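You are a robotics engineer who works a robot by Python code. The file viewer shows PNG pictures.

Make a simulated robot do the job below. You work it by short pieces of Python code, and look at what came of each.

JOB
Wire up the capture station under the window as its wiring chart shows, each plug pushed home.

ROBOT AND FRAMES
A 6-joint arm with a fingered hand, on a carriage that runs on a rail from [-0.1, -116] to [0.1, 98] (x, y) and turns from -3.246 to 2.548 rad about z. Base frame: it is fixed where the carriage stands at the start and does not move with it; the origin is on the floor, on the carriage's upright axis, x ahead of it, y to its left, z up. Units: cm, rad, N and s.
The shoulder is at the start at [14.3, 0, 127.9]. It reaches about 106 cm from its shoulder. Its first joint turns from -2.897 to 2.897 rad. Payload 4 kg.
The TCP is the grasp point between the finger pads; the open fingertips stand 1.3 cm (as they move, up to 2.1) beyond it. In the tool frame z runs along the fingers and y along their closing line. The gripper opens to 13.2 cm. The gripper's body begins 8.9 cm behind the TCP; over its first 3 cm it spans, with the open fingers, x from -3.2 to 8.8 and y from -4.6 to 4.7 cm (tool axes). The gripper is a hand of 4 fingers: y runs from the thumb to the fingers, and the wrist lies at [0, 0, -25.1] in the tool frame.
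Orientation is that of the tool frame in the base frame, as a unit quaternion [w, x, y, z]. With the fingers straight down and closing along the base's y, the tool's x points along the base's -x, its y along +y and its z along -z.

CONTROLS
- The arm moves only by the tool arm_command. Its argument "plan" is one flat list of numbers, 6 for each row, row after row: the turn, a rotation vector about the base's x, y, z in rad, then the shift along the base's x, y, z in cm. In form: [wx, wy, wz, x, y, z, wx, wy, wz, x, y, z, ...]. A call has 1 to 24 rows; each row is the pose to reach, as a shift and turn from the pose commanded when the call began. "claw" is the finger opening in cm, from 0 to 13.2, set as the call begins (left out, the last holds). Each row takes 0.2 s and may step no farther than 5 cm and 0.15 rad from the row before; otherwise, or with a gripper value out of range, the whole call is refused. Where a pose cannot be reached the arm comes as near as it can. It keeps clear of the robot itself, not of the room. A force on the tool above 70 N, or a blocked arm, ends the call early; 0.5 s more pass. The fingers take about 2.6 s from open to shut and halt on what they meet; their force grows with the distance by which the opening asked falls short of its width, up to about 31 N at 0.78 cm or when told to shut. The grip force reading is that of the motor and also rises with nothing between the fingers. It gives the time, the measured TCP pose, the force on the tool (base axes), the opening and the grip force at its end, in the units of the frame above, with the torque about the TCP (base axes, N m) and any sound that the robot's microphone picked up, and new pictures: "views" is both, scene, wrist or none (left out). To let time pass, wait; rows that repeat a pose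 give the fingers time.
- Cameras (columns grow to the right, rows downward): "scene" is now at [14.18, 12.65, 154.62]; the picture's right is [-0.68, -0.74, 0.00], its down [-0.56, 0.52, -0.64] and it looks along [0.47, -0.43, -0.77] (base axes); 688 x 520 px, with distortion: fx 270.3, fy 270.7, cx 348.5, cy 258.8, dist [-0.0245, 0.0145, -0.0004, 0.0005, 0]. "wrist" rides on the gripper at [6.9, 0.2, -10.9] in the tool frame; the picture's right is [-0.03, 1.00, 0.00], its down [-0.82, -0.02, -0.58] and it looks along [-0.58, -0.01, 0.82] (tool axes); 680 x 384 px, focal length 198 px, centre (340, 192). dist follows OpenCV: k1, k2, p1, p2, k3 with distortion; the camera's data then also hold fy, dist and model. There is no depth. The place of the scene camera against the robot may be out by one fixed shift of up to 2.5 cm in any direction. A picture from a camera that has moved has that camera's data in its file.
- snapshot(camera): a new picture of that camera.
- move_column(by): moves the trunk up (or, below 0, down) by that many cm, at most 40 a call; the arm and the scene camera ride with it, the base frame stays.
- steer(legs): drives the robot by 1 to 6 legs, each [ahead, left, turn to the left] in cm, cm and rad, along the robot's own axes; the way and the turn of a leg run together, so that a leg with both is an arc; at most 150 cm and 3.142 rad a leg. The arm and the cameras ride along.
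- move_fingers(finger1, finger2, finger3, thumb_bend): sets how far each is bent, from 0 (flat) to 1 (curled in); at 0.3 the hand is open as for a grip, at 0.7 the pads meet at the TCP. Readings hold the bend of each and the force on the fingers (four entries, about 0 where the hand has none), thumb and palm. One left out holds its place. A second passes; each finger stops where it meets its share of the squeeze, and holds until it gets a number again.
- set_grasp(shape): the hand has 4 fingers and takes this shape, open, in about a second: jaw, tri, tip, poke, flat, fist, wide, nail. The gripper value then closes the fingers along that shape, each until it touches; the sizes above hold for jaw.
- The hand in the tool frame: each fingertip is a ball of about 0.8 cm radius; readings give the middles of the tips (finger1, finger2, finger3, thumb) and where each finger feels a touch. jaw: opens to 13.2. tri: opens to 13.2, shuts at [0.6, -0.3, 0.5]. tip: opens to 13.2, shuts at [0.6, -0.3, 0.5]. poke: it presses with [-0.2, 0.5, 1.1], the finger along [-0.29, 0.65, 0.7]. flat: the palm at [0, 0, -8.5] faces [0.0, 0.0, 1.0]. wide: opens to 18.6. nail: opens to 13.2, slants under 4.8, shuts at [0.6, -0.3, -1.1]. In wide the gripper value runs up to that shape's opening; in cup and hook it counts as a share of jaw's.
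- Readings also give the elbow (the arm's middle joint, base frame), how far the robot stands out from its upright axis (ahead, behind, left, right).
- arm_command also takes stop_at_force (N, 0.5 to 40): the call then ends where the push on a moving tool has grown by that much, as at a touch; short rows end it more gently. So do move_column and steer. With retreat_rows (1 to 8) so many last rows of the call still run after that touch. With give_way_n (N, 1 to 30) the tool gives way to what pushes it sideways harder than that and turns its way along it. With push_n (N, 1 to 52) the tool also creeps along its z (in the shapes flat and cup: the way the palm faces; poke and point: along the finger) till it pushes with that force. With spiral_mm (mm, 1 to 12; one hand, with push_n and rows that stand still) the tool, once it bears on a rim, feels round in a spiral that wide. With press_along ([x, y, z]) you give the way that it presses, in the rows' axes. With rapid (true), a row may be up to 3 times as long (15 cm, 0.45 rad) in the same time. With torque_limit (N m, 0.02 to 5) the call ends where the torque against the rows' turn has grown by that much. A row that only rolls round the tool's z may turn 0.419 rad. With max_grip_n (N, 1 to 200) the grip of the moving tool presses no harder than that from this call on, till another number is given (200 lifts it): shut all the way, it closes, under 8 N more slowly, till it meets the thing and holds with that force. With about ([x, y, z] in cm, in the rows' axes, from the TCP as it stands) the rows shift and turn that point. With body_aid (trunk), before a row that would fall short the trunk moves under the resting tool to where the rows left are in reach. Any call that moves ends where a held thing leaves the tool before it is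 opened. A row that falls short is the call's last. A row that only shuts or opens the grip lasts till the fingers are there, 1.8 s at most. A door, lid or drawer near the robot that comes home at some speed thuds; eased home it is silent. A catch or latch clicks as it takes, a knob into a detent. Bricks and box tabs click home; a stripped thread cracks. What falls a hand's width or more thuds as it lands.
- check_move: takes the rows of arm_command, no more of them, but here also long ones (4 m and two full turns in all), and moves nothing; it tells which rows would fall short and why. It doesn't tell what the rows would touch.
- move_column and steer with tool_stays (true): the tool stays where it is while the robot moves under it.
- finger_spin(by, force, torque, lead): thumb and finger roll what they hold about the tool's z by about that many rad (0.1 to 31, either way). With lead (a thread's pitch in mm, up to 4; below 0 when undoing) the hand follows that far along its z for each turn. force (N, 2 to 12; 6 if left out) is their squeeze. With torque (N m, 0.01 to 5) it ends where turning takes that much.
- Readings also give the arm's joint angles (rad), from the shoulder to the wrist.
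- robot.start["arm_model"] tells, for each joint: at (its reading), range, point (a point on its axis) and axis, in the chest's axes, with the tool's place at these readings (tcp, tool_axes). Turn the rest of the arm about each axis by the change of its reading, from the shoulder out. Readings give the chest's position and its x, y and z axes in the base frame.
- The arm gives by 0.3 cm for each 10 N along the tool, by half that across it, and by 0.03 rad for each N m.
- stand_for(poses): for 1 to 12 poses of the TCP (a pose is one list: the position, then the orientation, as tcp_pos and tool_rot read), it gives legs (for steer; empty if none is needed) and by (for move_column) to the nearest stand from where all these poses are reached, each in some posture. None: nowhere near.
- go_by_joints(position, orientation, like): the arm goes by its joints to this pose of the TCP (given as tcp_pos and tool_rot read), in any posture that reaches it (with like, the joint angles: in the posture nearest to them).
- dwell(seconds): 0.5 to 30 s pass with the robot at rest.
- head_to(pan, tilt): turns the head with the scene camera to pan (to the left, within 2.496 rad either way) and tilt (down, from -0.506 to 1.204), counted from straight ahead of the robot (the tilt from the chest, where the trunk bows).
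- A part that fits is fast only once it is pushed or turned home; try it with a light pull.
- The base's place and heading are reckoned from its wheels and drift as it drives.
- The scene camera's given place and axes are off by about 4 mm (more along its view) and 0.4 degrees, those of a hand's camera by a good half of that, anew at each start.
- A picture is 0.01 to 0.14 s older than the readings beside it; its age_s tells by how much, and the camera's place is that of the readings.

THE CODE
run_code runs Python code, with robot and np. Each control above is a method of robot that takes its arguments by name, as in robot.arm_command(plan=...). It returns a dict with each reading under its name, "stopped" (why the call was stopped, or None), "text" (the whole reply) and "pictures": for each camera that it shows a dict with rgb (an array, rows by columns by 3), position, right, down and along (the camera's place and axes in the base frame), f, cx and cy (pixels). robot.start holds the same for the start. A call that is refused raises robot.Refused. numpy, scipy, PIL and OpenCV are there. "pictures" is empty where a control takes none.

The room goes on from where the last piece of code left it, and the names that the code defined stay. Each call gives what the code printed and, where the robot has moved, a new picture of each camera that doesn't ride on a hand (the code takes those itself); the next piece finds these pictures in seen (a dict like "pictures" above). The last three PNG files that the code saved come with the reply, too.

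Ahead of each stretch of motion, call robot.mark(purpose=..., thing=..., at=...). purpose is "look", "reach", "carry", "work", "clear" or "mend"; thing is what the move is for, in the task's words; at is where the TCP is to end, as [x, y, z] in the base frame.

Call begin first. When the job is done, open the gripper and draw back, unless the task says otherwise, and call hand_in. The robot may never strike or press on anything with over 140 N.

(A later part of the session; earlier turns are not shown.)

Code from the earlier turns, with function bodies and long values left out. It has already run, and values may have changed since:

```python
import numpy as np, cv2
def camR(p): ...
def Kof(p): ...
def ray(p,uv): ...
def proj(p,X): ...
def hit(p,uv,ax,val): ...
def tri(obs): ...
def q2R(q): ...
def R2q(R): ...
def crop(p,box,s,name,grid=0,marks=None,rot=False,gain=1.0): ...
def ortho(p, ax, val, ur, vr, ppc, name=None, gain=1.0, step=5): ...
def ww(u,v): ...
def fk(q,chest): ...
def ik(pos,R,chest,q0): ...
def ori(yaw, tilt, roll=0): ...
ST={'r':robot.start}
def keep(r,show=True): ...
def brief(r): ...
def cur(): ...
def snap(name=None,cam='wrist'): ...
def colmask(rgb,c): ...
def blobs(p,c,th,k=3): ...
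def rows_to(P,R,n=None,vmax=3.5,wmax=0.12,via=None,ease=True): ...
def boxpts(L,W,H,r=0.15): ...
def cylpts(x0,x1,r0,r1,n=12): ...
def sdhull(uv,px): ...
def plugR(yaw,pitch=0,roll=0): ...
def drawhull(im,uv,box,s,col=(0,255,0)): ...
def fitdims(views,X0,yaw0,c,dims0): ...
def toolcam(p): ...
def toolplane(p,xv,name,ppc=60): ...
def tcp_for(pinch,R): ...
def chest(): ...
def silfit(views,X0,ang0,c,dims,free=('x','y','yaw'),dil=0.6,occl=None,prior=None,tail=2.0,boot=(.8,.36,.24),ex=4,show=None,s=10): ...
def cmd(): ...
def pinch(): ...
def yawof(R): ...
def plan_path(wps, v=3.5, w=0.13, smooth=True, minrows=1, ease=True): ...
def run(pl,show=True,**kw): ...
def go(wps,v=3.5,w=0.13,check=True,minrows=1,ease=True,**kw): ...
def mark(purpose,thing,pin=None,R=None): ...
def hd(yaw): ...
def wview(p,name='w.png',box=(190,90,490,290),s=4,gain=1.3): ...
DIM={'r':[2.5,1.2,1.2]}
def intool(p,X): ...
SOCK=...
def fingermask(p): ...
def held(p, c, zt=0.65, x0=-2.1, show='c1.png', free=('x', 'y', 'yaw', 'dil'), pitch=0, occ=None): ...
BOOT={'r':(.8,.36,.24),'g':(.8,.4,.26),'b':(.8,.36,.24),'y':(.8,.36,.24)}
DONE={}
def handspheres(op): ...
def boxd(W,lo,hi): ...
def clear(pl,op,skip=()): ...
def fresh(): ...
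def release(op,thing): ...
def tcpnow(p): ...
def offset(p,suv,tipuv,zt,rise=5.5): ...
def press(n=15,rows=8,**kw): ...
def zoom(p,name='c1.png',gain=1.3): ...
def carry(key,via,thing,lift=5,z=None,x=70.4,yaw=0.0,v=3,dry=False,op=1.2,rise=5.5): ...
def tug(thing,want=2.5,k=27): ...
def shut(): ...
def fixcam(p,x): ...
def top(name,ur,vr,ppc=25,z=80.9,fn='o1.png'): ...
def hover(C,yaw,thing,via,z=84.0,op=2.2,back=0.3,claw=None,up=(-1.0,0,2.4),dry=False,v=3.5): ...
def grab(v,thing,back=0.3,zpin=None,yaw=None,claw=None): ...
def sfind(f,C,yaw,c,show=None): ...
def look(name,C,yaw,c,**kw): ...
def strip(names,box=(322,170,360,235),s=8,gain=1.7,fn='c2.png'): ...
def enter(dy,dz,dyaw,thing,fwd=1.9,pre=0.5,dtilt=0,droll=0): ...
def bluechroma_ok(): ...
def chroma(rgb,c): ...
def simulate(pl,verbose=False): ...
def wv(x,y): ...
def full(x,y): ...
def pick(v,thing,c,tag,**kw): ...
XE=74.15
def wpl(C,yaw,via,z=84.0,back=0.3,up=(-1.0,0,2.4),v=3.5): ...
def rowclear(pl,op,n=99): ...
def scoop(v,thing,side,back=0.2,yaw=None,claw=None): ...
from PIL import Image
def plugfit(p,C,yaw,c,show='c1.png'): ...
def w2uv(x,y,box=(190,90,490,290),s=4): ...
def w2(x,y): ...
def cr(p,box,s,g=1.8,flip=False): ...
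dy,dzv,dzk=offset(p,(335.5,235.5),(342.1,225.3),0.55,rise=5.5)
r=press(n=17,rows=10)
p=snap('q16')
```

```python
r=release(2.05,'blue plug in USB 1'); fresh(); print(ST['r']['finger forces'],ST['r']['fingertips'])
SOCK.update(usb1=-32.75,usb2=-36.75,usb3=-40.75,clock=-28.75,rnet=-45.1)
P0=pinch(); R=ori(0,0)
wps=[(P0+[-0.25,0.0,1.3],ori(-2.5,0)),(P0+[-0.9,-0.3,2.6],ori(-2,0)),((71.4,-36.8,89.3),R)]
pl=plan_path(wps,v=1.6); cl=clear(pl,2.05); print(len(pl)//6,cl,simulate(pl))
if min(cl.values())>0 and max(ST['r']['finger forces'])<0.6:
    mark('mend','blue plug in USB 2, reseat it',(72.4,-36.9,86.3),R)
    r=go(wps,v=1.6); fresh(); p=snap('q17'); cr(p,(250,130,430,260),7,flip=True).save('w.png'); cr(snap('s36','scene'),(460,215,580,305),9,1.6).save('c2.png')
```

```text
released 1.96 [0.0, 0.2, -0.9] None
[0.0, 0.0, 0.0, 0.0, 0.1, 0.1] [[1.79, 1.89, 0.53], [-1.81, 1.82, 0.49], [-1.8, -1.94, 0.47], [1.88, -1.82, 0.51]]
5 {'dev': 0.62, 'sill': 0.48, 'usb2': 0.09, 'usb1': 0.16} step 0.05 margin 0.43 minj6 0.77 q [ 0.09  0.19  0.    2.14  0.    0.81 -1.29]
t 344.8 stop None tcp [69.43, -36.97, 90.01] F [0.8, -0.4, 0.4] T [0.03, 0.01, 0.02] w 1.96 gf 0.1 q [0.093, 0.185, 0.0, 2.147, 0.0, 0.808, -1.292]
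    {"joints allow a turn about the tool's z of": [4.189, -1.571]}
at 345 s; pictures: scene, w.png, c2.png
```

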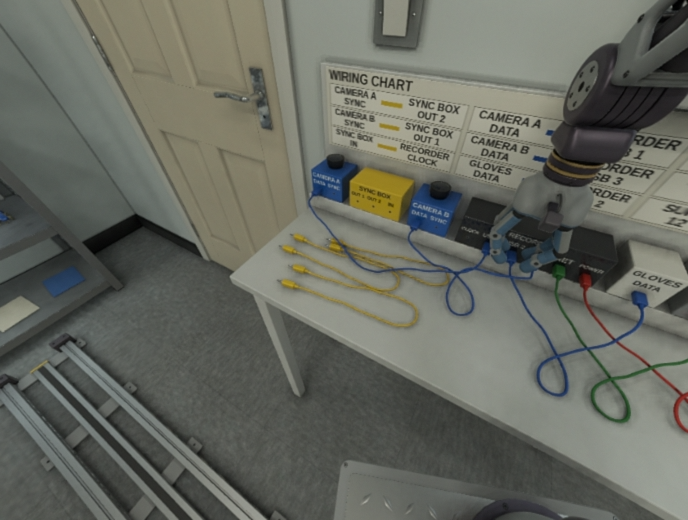

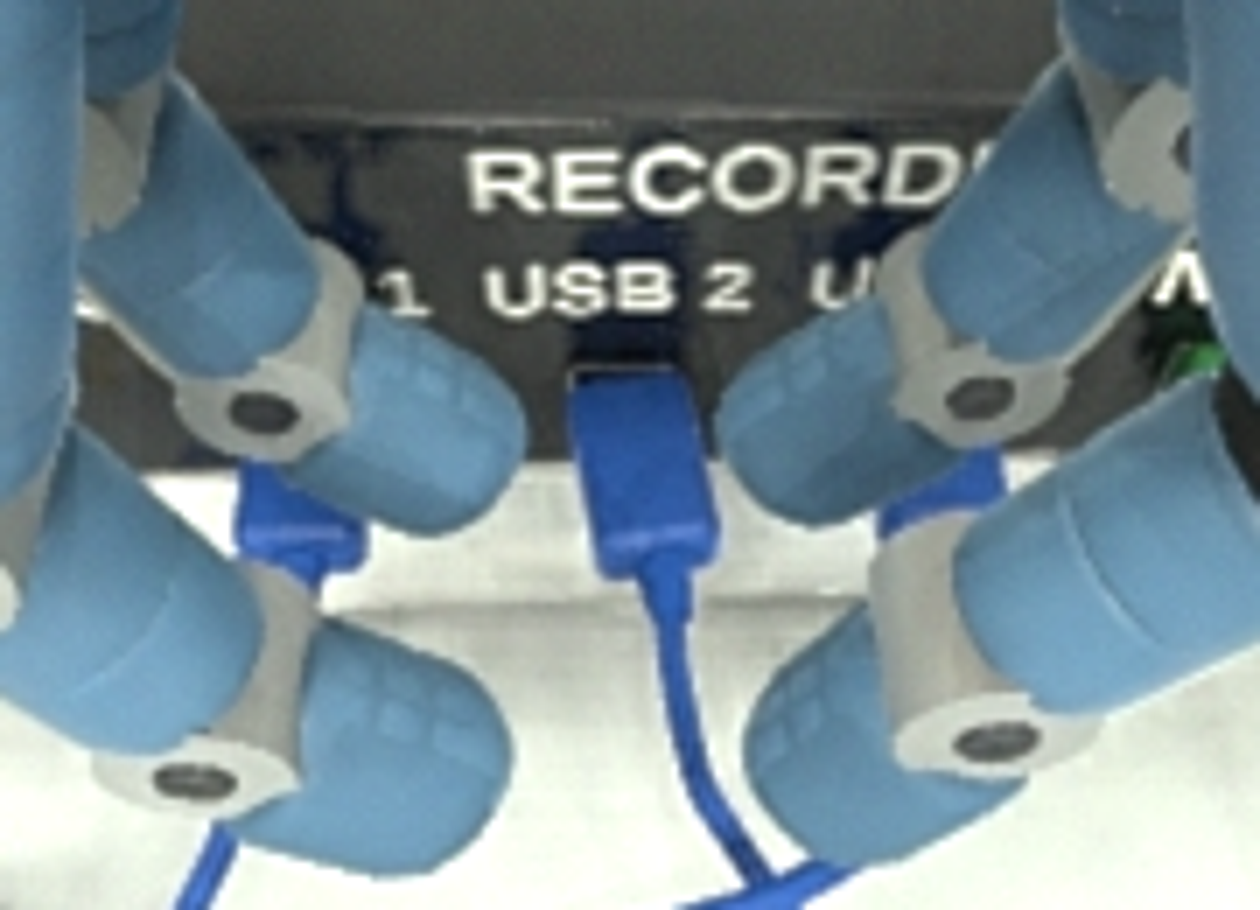

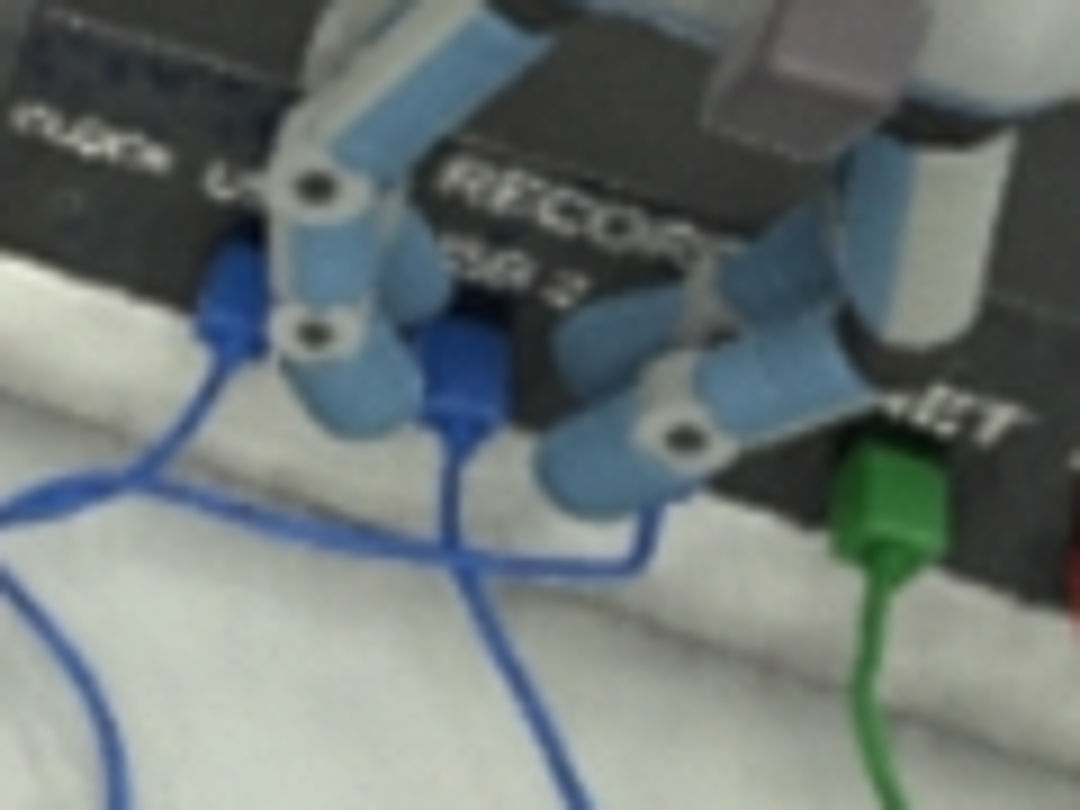

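```python
v,cost=silfit([p],[72.6,-37,86.15],[7,0,0],'b',DIM['b'],free=('x','y','yaw','dil'),tail=0.5,show='c1.png',occl=[fingermask(p)],dil=0.1,boot=BOOT['b']); print(v.round(2),cost)
def w3(x,y): return (430-x/7,260-y/7)
print('socket top edge',hit(p,w3(620,368),0,XE),'usb1 rear',hit(p,w3(300,535),2,86.75),'usb2 rear',hit(p,w3(655,540),2,86.7),'usb2 front',hit(p,w3(628,378),2,86.75), pinch())
```

```text
[ 73.01 -37.27  86.15   7.43   0.     0.     2.4    1.55   1.1    0.56] 4.191990662968642
socket top edge [ 74.15       -36.96852843  86.97317694] usb1 rear [ 71.81731987 -33.00968421  86.75      ] usb2 rear [ 71.64448353 -37.32760748  86.7       ] usb2 front [ 74.1616876  -37.07307289  86.75      ] [ 71.26169147 -36.96907377  89.42538262]
at 345 s; pictures: c1.png
```

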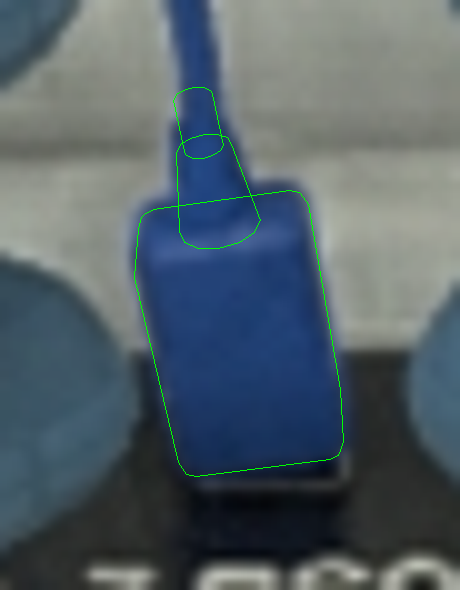

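```python
R=ori(3,0)
pl=plan_path([((72.55,-37.12,87.9),R),((72.6,-37.12,87.2),R),((72.6,-37.12,86.33),R)],v=0.45,ease=False,smooth=False); print(len(pl)//6,clear(pl,2.0,skip=('usb2',)))
r=run(pl,stop_at_force=2,show=False); print(r['tcp_pos'],r['ft_force'],r['stopped'],r.get('touch')); fresh(); print(pinch())
p=snap('q18'); zoom(p,'c1.png',gain=1.8); vv,cost=held(p,'b',zt=cmd()[0][2]-86.2,show='c2.png'); print(vv.round(2),intool(p,vv[:3]).round(2),cost)
```

```text
8 {'dev': 0.27, 'sill': -0.27, 'usb3': -0.42, 'usb1': 0.14}
[70.8, -37.19, 86.84] [-0.3, 1.0, 0.4] None [None, None, [-1.75, -2.5, 0.33], None]
[ 72.60909876 -37.0627346   86.23882954]
[ 72.8  -37.2   86.2    6.02   0.     0.     2.4    1.55   1.1    0.53] [-2.02 -0.18  0.65] 4.04923718302545
at 347 s; pictures: scene, c1.png, c2.png
```

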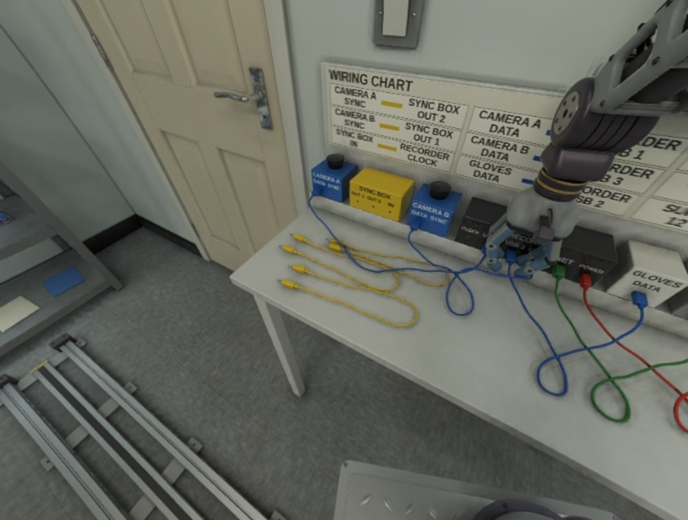

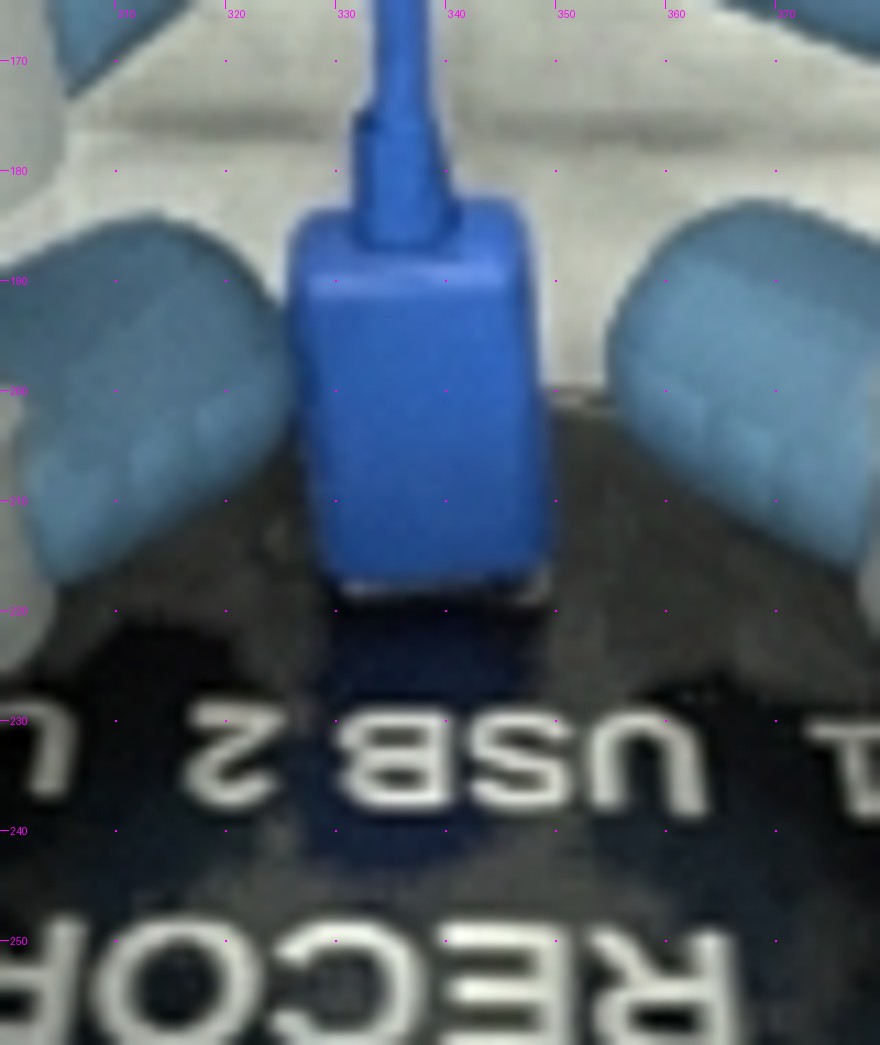

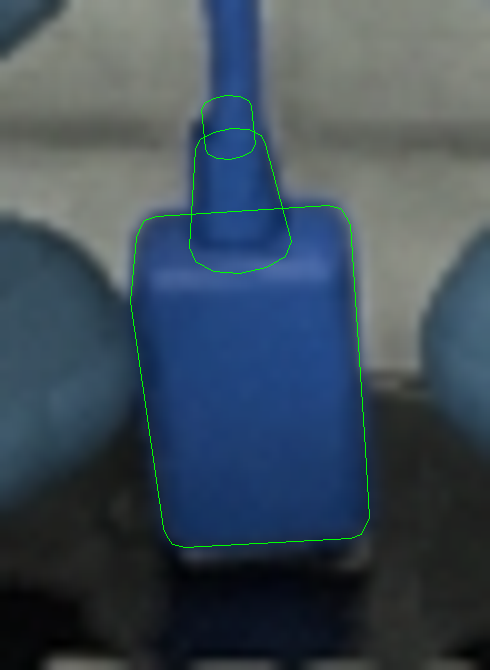

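```python
P0=pinch(); R=ori(1,0)
pl=plan_path([(P0+[0,0.1,0.05],R)],v=0.1,ease=False,smooth=False); pl=list(pl)+list(pl[-6:])*max(0,3-len(pl)//6)
r=run(pl,claw=0,show=False); print(r['tcp_pos'],r['ft_force'],r['finger forces'],r.get('touch'),r.get('heard')); fresh()
if min(r['finger forces'][1:3])<20: r=run([0,0,0,0,0,0]*2,claw=0,show=False); print(r['finger forces'],r['ft_force'])
mark('work','blue plug in USB 2, press home')
r=press(n=17,rows=8); print(r.get('touch'))
p=snap('q19'); zoom(p,'c1.png',gain=1.8)
```

```text
[70.87, -36.84, 86.92] [1.1, 0.3, 0.8] [0.0, 0.9, 0.2, 0.1, 0.0, 0.0] [None, [-1.81, 0.54, 0.62], None, None] None
[0.1, 26.8, 25.9, 0.1, 0.0, 0.1] [1.5, 0.4, -0.4]
press: tcp [71.2, -36.79, 86.88] F [-15.6, 2.4, 1.7] stop None heard None [0.0, 30.0, 27.1, 0.0, 0.0, 0.0]
[None, [-1.82, 0.72, 0.55], [-1.77, -1.03, 0.42], None]
at 350 s; pictures: scene, c1.png
```

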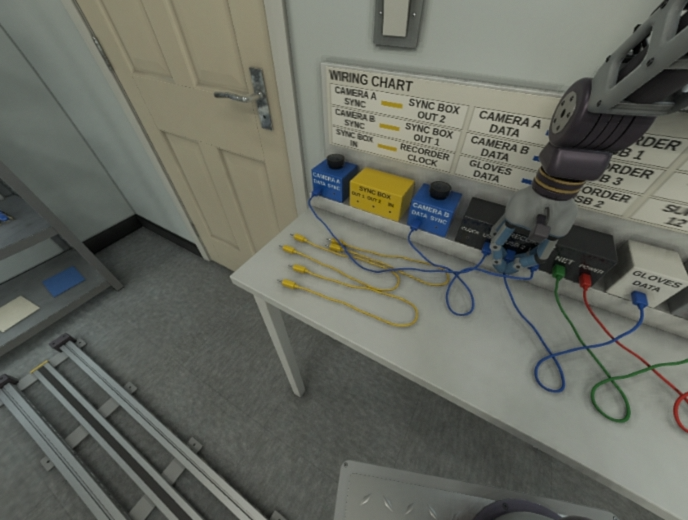

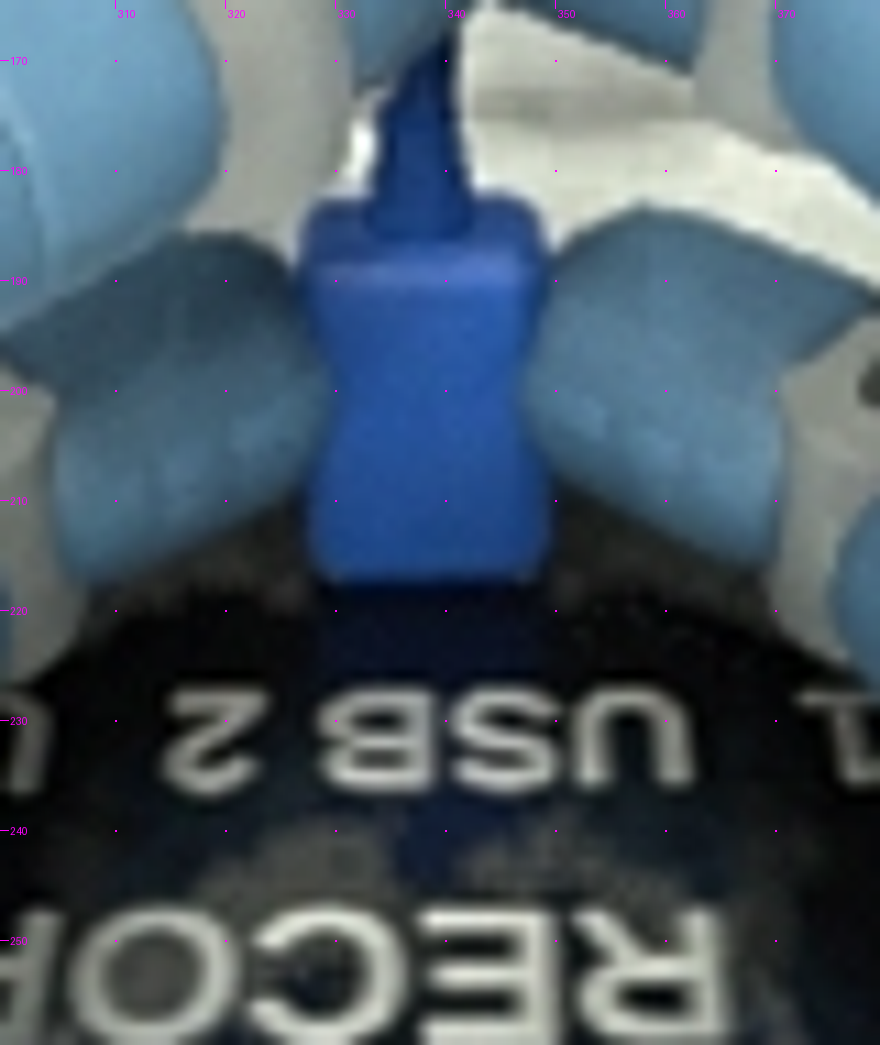

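```python
r=tug('blue plug in USB 2',want=3.5)
p=snap('q20'); zoom(p,'c1.png',gain=1.8); print(tcpnow(p))
```

```text
pull: tcp [70.92, -36.74, 86.78] F -1.75 [4.4, -0.31, 0.07] heard None
[ 70.90698225 -36.80863094  86.77179835]
at 352 s; pictures: scene, c1.png
```

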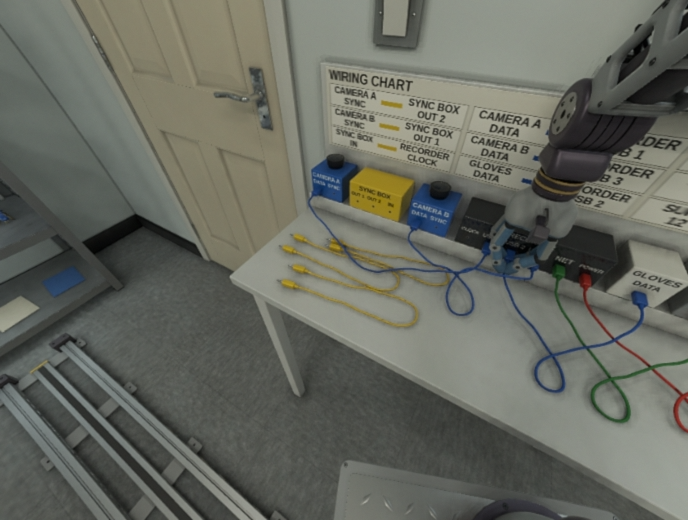

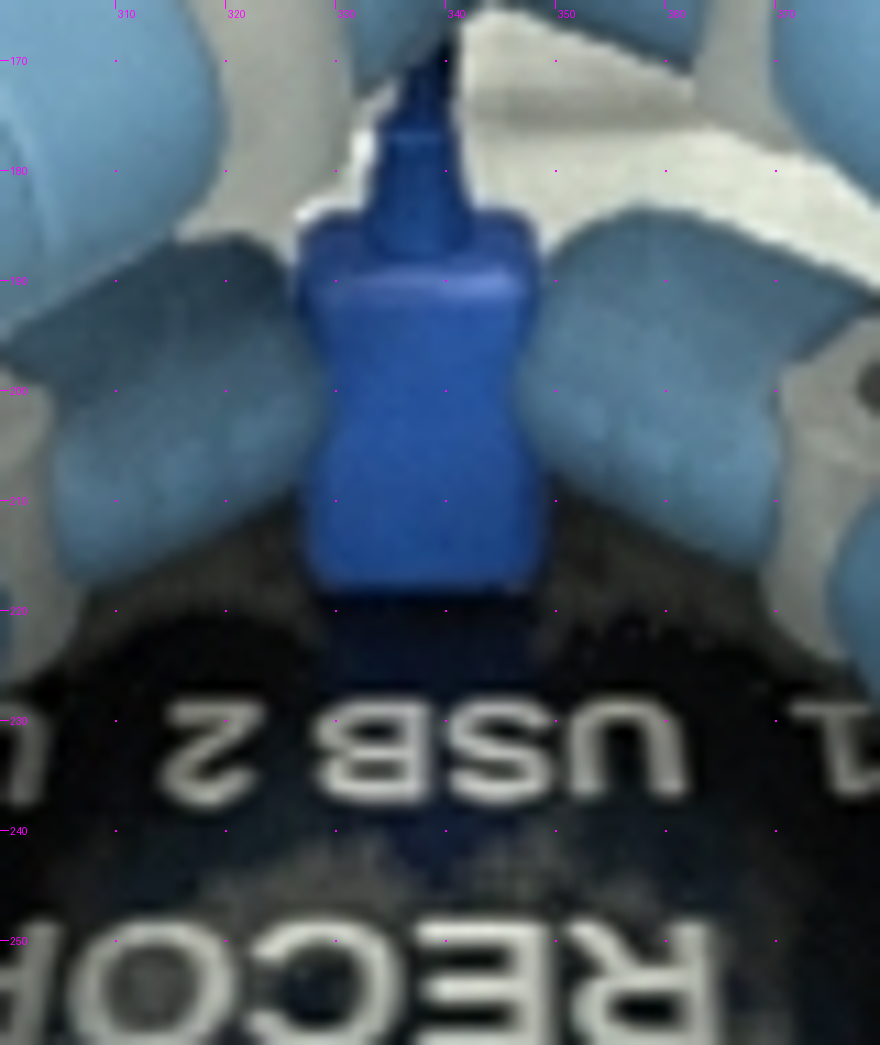

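```python
DONE['usb2']=1
r=release(2.1,'blue plug in USB 2'); fresh(); print(ST['r']['finger forces'],ST['r']['fingertips'])
f=top('s37',(-36,12),(45,76),ppc=28)
p=snap('q21'); Image.fromarray(np.clip(np.ascontiguousarray(p['rgb'][::-1,::-1])*1.3,0,255).astype(np.uint8)).resize((1360,768),Image.LANCZOS).save('w.png')
```

```text
released 2.02 [0.1, -1.9, 1.0] None
[0.0, 2.5, 0.2, 0.0, 0.0, 0.0] [[1.84, 1.73, 0.44], [-1.75, 1.83, 0.46], [-1.84, -1.78, 0.5], [1.87, -1.71, 0.56]]
at 354 s; pictures: scene, o1.png, w.png
```

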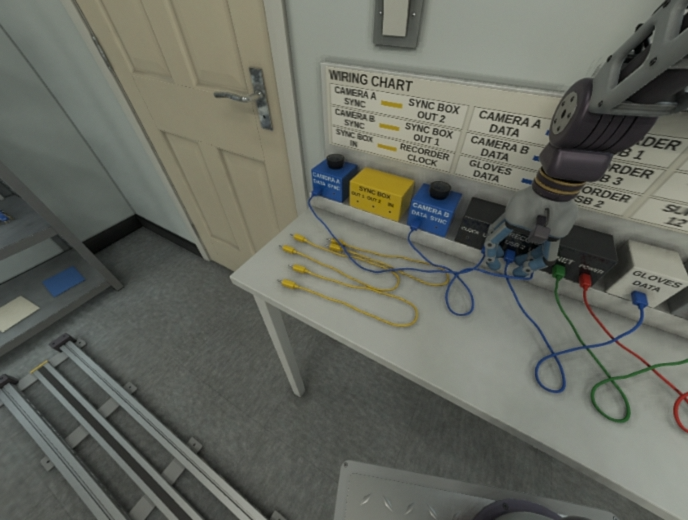

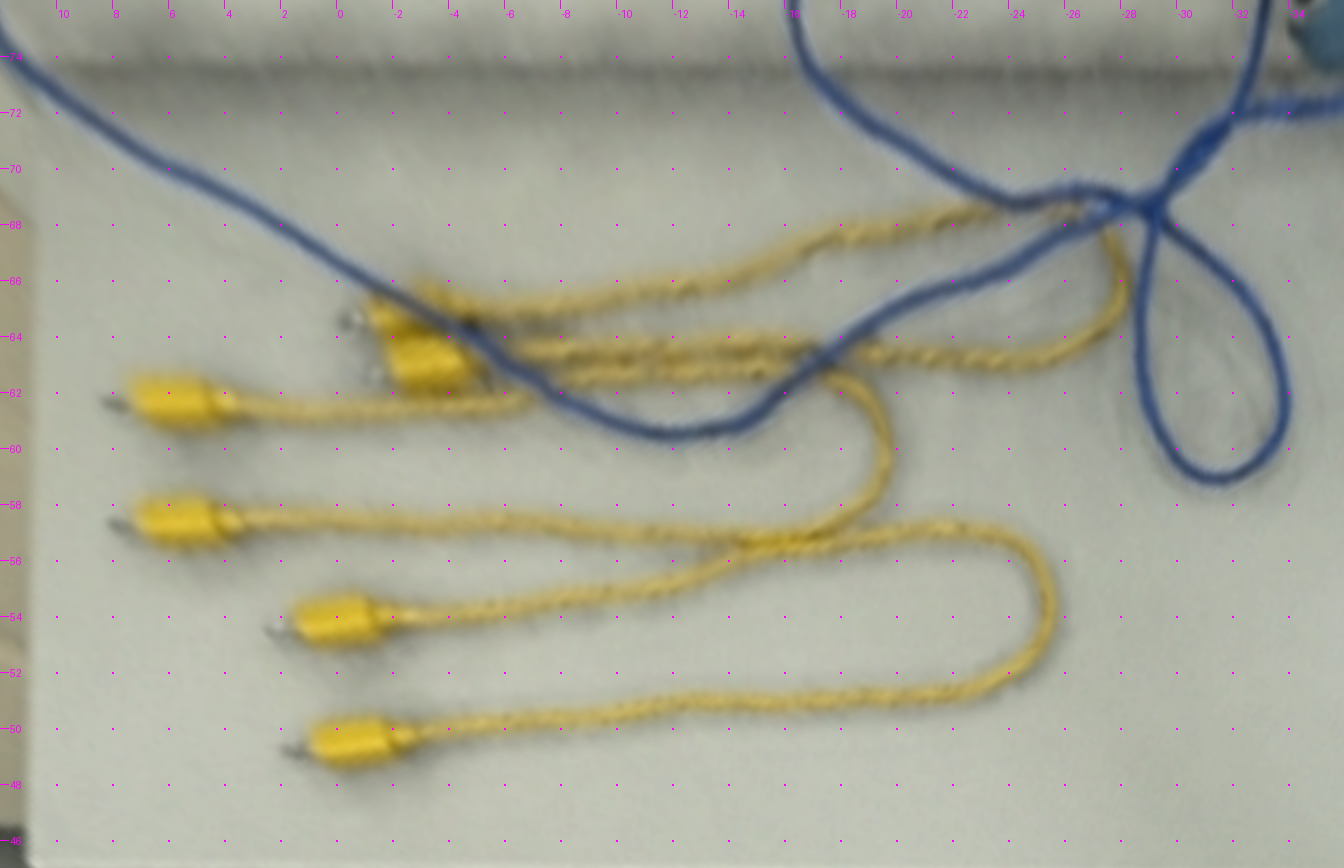

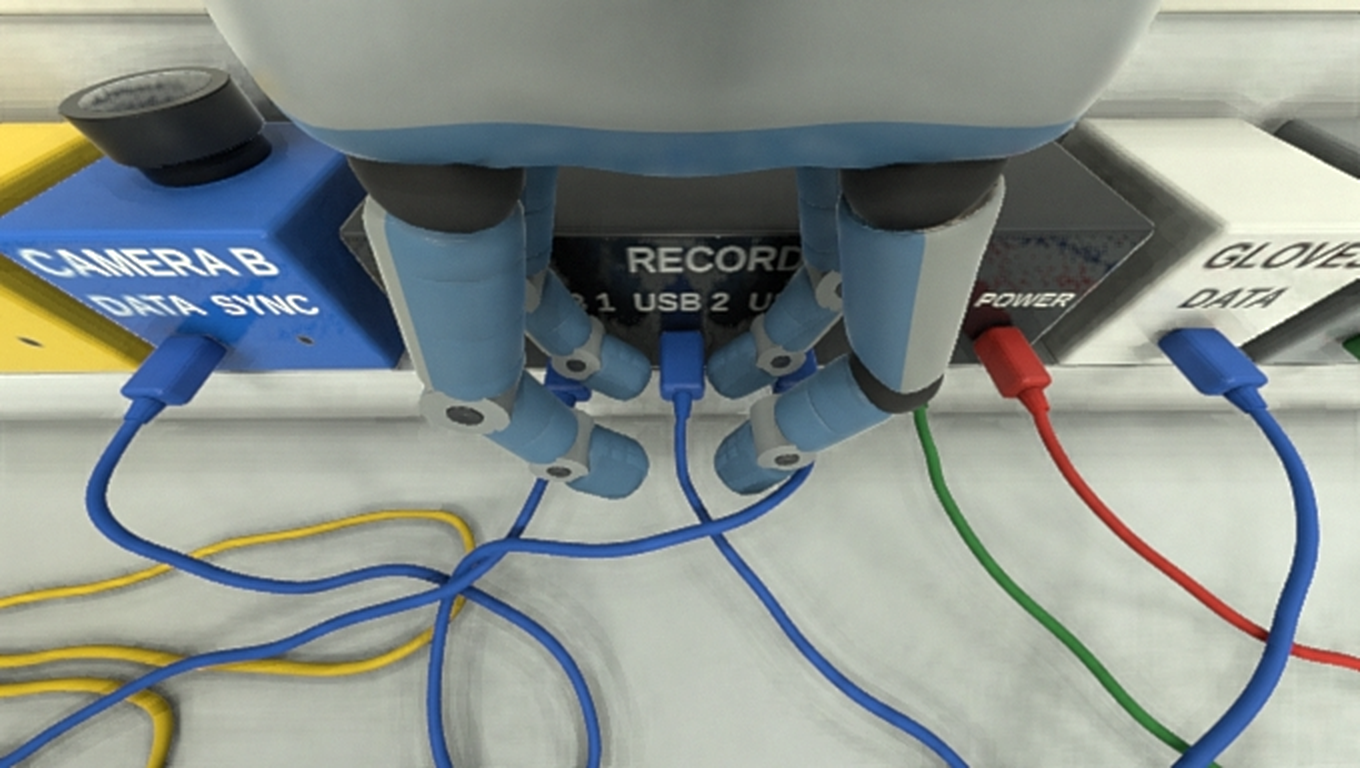

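```python
TH='yellow plug for RECORDER CLOCK'
DIM['y']=[2.6,1.15,1.15]
P0=pinch(); R=ori(0,-10); y0=yawof(cmd()[1])
wps=[(P0+[0,-0.12,0.5],ori(y0,0)),(P0+[-0.3,-0.12,1.8],ori(y0,0))]
pl=plan_path(wps,v=0.6,smooth=False,ease=False); mark('clear','blue plug in USB 2',P0+[-1.5,0,3.2],ori(0,0))
wps2=[(P0+[-0.05,-0.12,0.7],ori(y0,0)),(P0+[-0.4,-0.12,2.0],ori(y0,0)),(P0+[-2.0,0.6,3.6],ori(0,0))]
pl=plan_path(wps2,v=1.0,ease=False); print(len(pl)//6,clear(pl,2.05))
r=run(pl,show=False); print(r['tcp_pos'],r['ft_force'],r['stopped'])
p=snap('r0'); cr(p,(250,130,430,260),7,flip=True).save('w1.png')
wps=[((68.5,-30,90.3),ori(0,0)),((65.8,-12,89.3),ori(0,-7)),((64.7,-5.2,86.6),R),((64.7,-5.0,84.6),R)]
pl=plan_path(wps,v=4); cl=clear(pl,2.05); print(len(pl)//6,cl,simulate(pl)); assert min(cl.values(),default=1)>0.2
mark('reach',TH+', part it from its twin',(64.7,-5.0,81.0),R)
r=go(wps,v=4); fresh(); p=snap('r1'); wview(p); ortho(p,2,80.7,(-14,6),(57,72),55,'o2.png',gain=1.3,step=1)
```

```text
5 {'dev': 0.37, 'sill': -0.33, 'usb2': -0.02, 'usb3': -0.08, 'usb1': 0.16}
[68.79, -36.2, 90.36] [0.6, 0.5, -0.5] None
10 {} step 0.09 margin 0.42 minj6 0.83 q [-0.48  0.57  0.    1.69  0.15  1.01 -0.81]
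t 358.0 stop None tcp [62.52, -4.86, 85.61] F [-0.2, -0.1, 0.3] T [0.01, -0.04, -0.01] w 2.0 gf 0.1 q [-0.489, 0.56, 0.0, 1.695, 0.155, 1.012, -0.81]
    {"joints allow a turn about the tool's z of": [3.665, -2.094]}
at 358 s; pictures: scene, w1.png, w.png, o2.png
```

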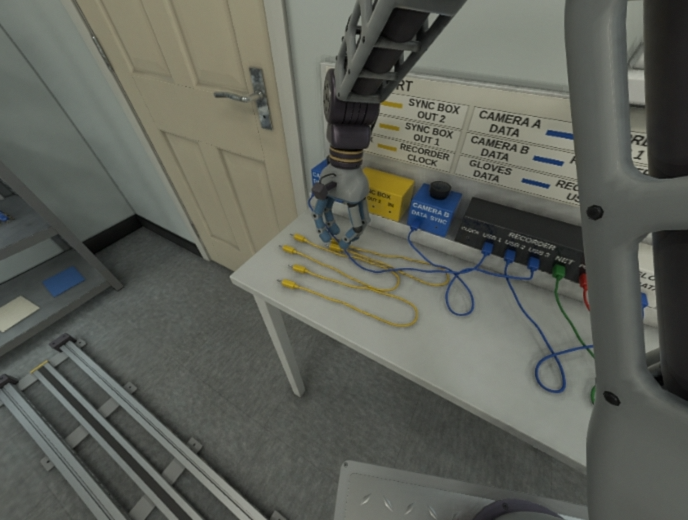

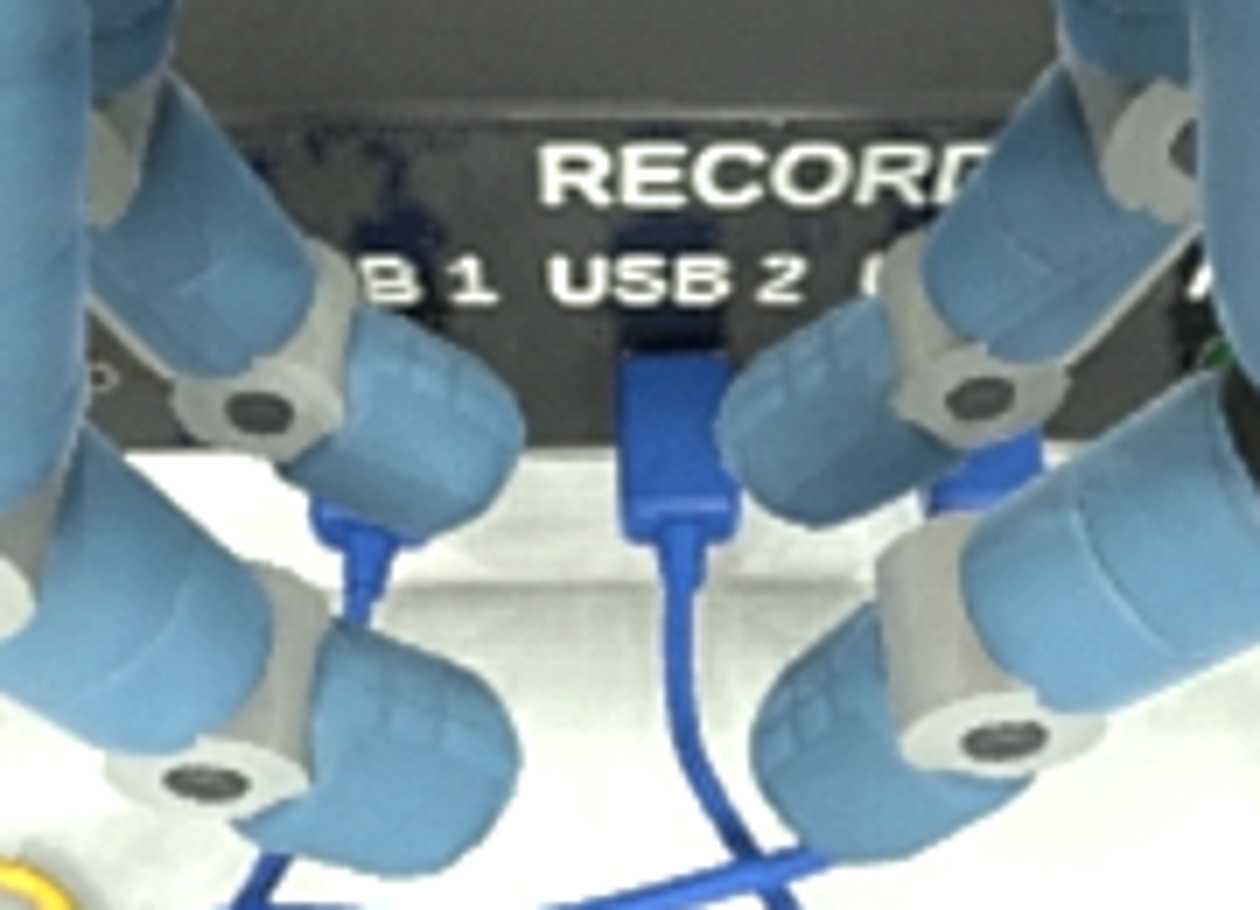

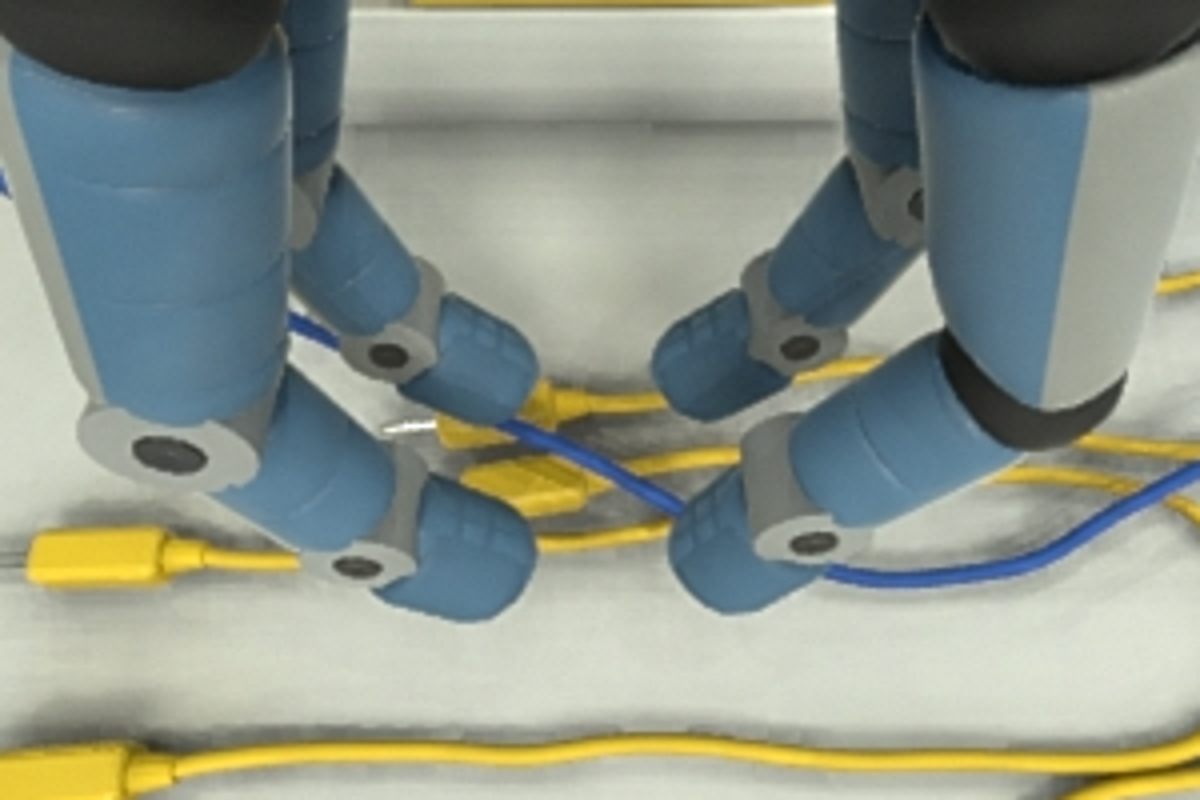

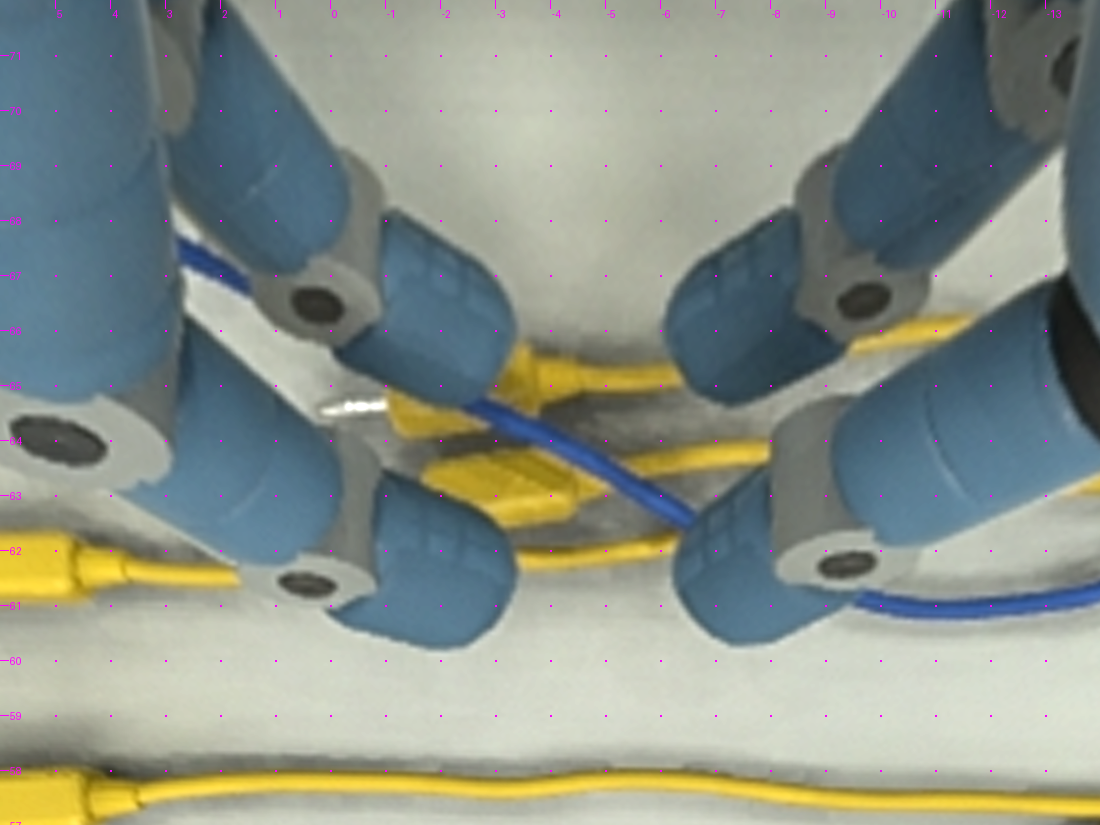

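```python
R=ori(0,-16)
wps=[((64.45,-6.6,83.2),R),((64.45,-6.7,82.0),R)]
pl=plan_path(wps,v=0.9,smooth=False,ease=False); print(len(pl)//6,clear(pl,1),simulate(pl))
r=run(pl,claw=0.1,show=False); fresh(); print(pinch())
pl=plan_path([((64.45,-6.7,81.5),R),((64.45,-6.7,80.7),R)],v=0.4,smooth=False,ease=False)
r=run(pl,stop_at_force=2.5,show=False); fresh(); print(r['ft_force'],bool(r['stopped']),r.get('touch'),pinch())
p=snap('r2'); wview(p,'w1.png')
z=pinch()[2]
if z<81.2:
    z=max(z+0.03,80.92)
    wps=[((65.6,-6.1,z),R),((67.0,-5.9,z),R)]
    pl=plan_path(wps,v=0.45,smooth=False,ease=False); print(clear(pl,0.1))
    mark('work',TH+', part it from its twin',(67.9,-5.9,z),R)
    r=run(pl,stop_at_force=5,show=False); fresh(); print(r['ft_force'],r['stopped'],r.get('touch'),pinch())
    p=snap('r3'); wview(p); ortho(p,2,80.7,(-14,6),(59,74),55,'o2.png',gain=1.3,step=1)
```

```text
5 {} step 0.03 margin 0.87 minj6 1.03 q [-0.43  0.61  0.    1.69  0.23  1.04 -0.91]
[64.82142894 -6.68836126 81.95207201]
[-0.1, 0.6, 0.3] True None [64.47645565 -6.82110362 81.00422617]
{}
[-0.2, -0.7, 1.2] None None [67.04791074 -5.83750083 80.93744109]
at 363 s; pictures: scene, w1.png, w.png, o2.png
```

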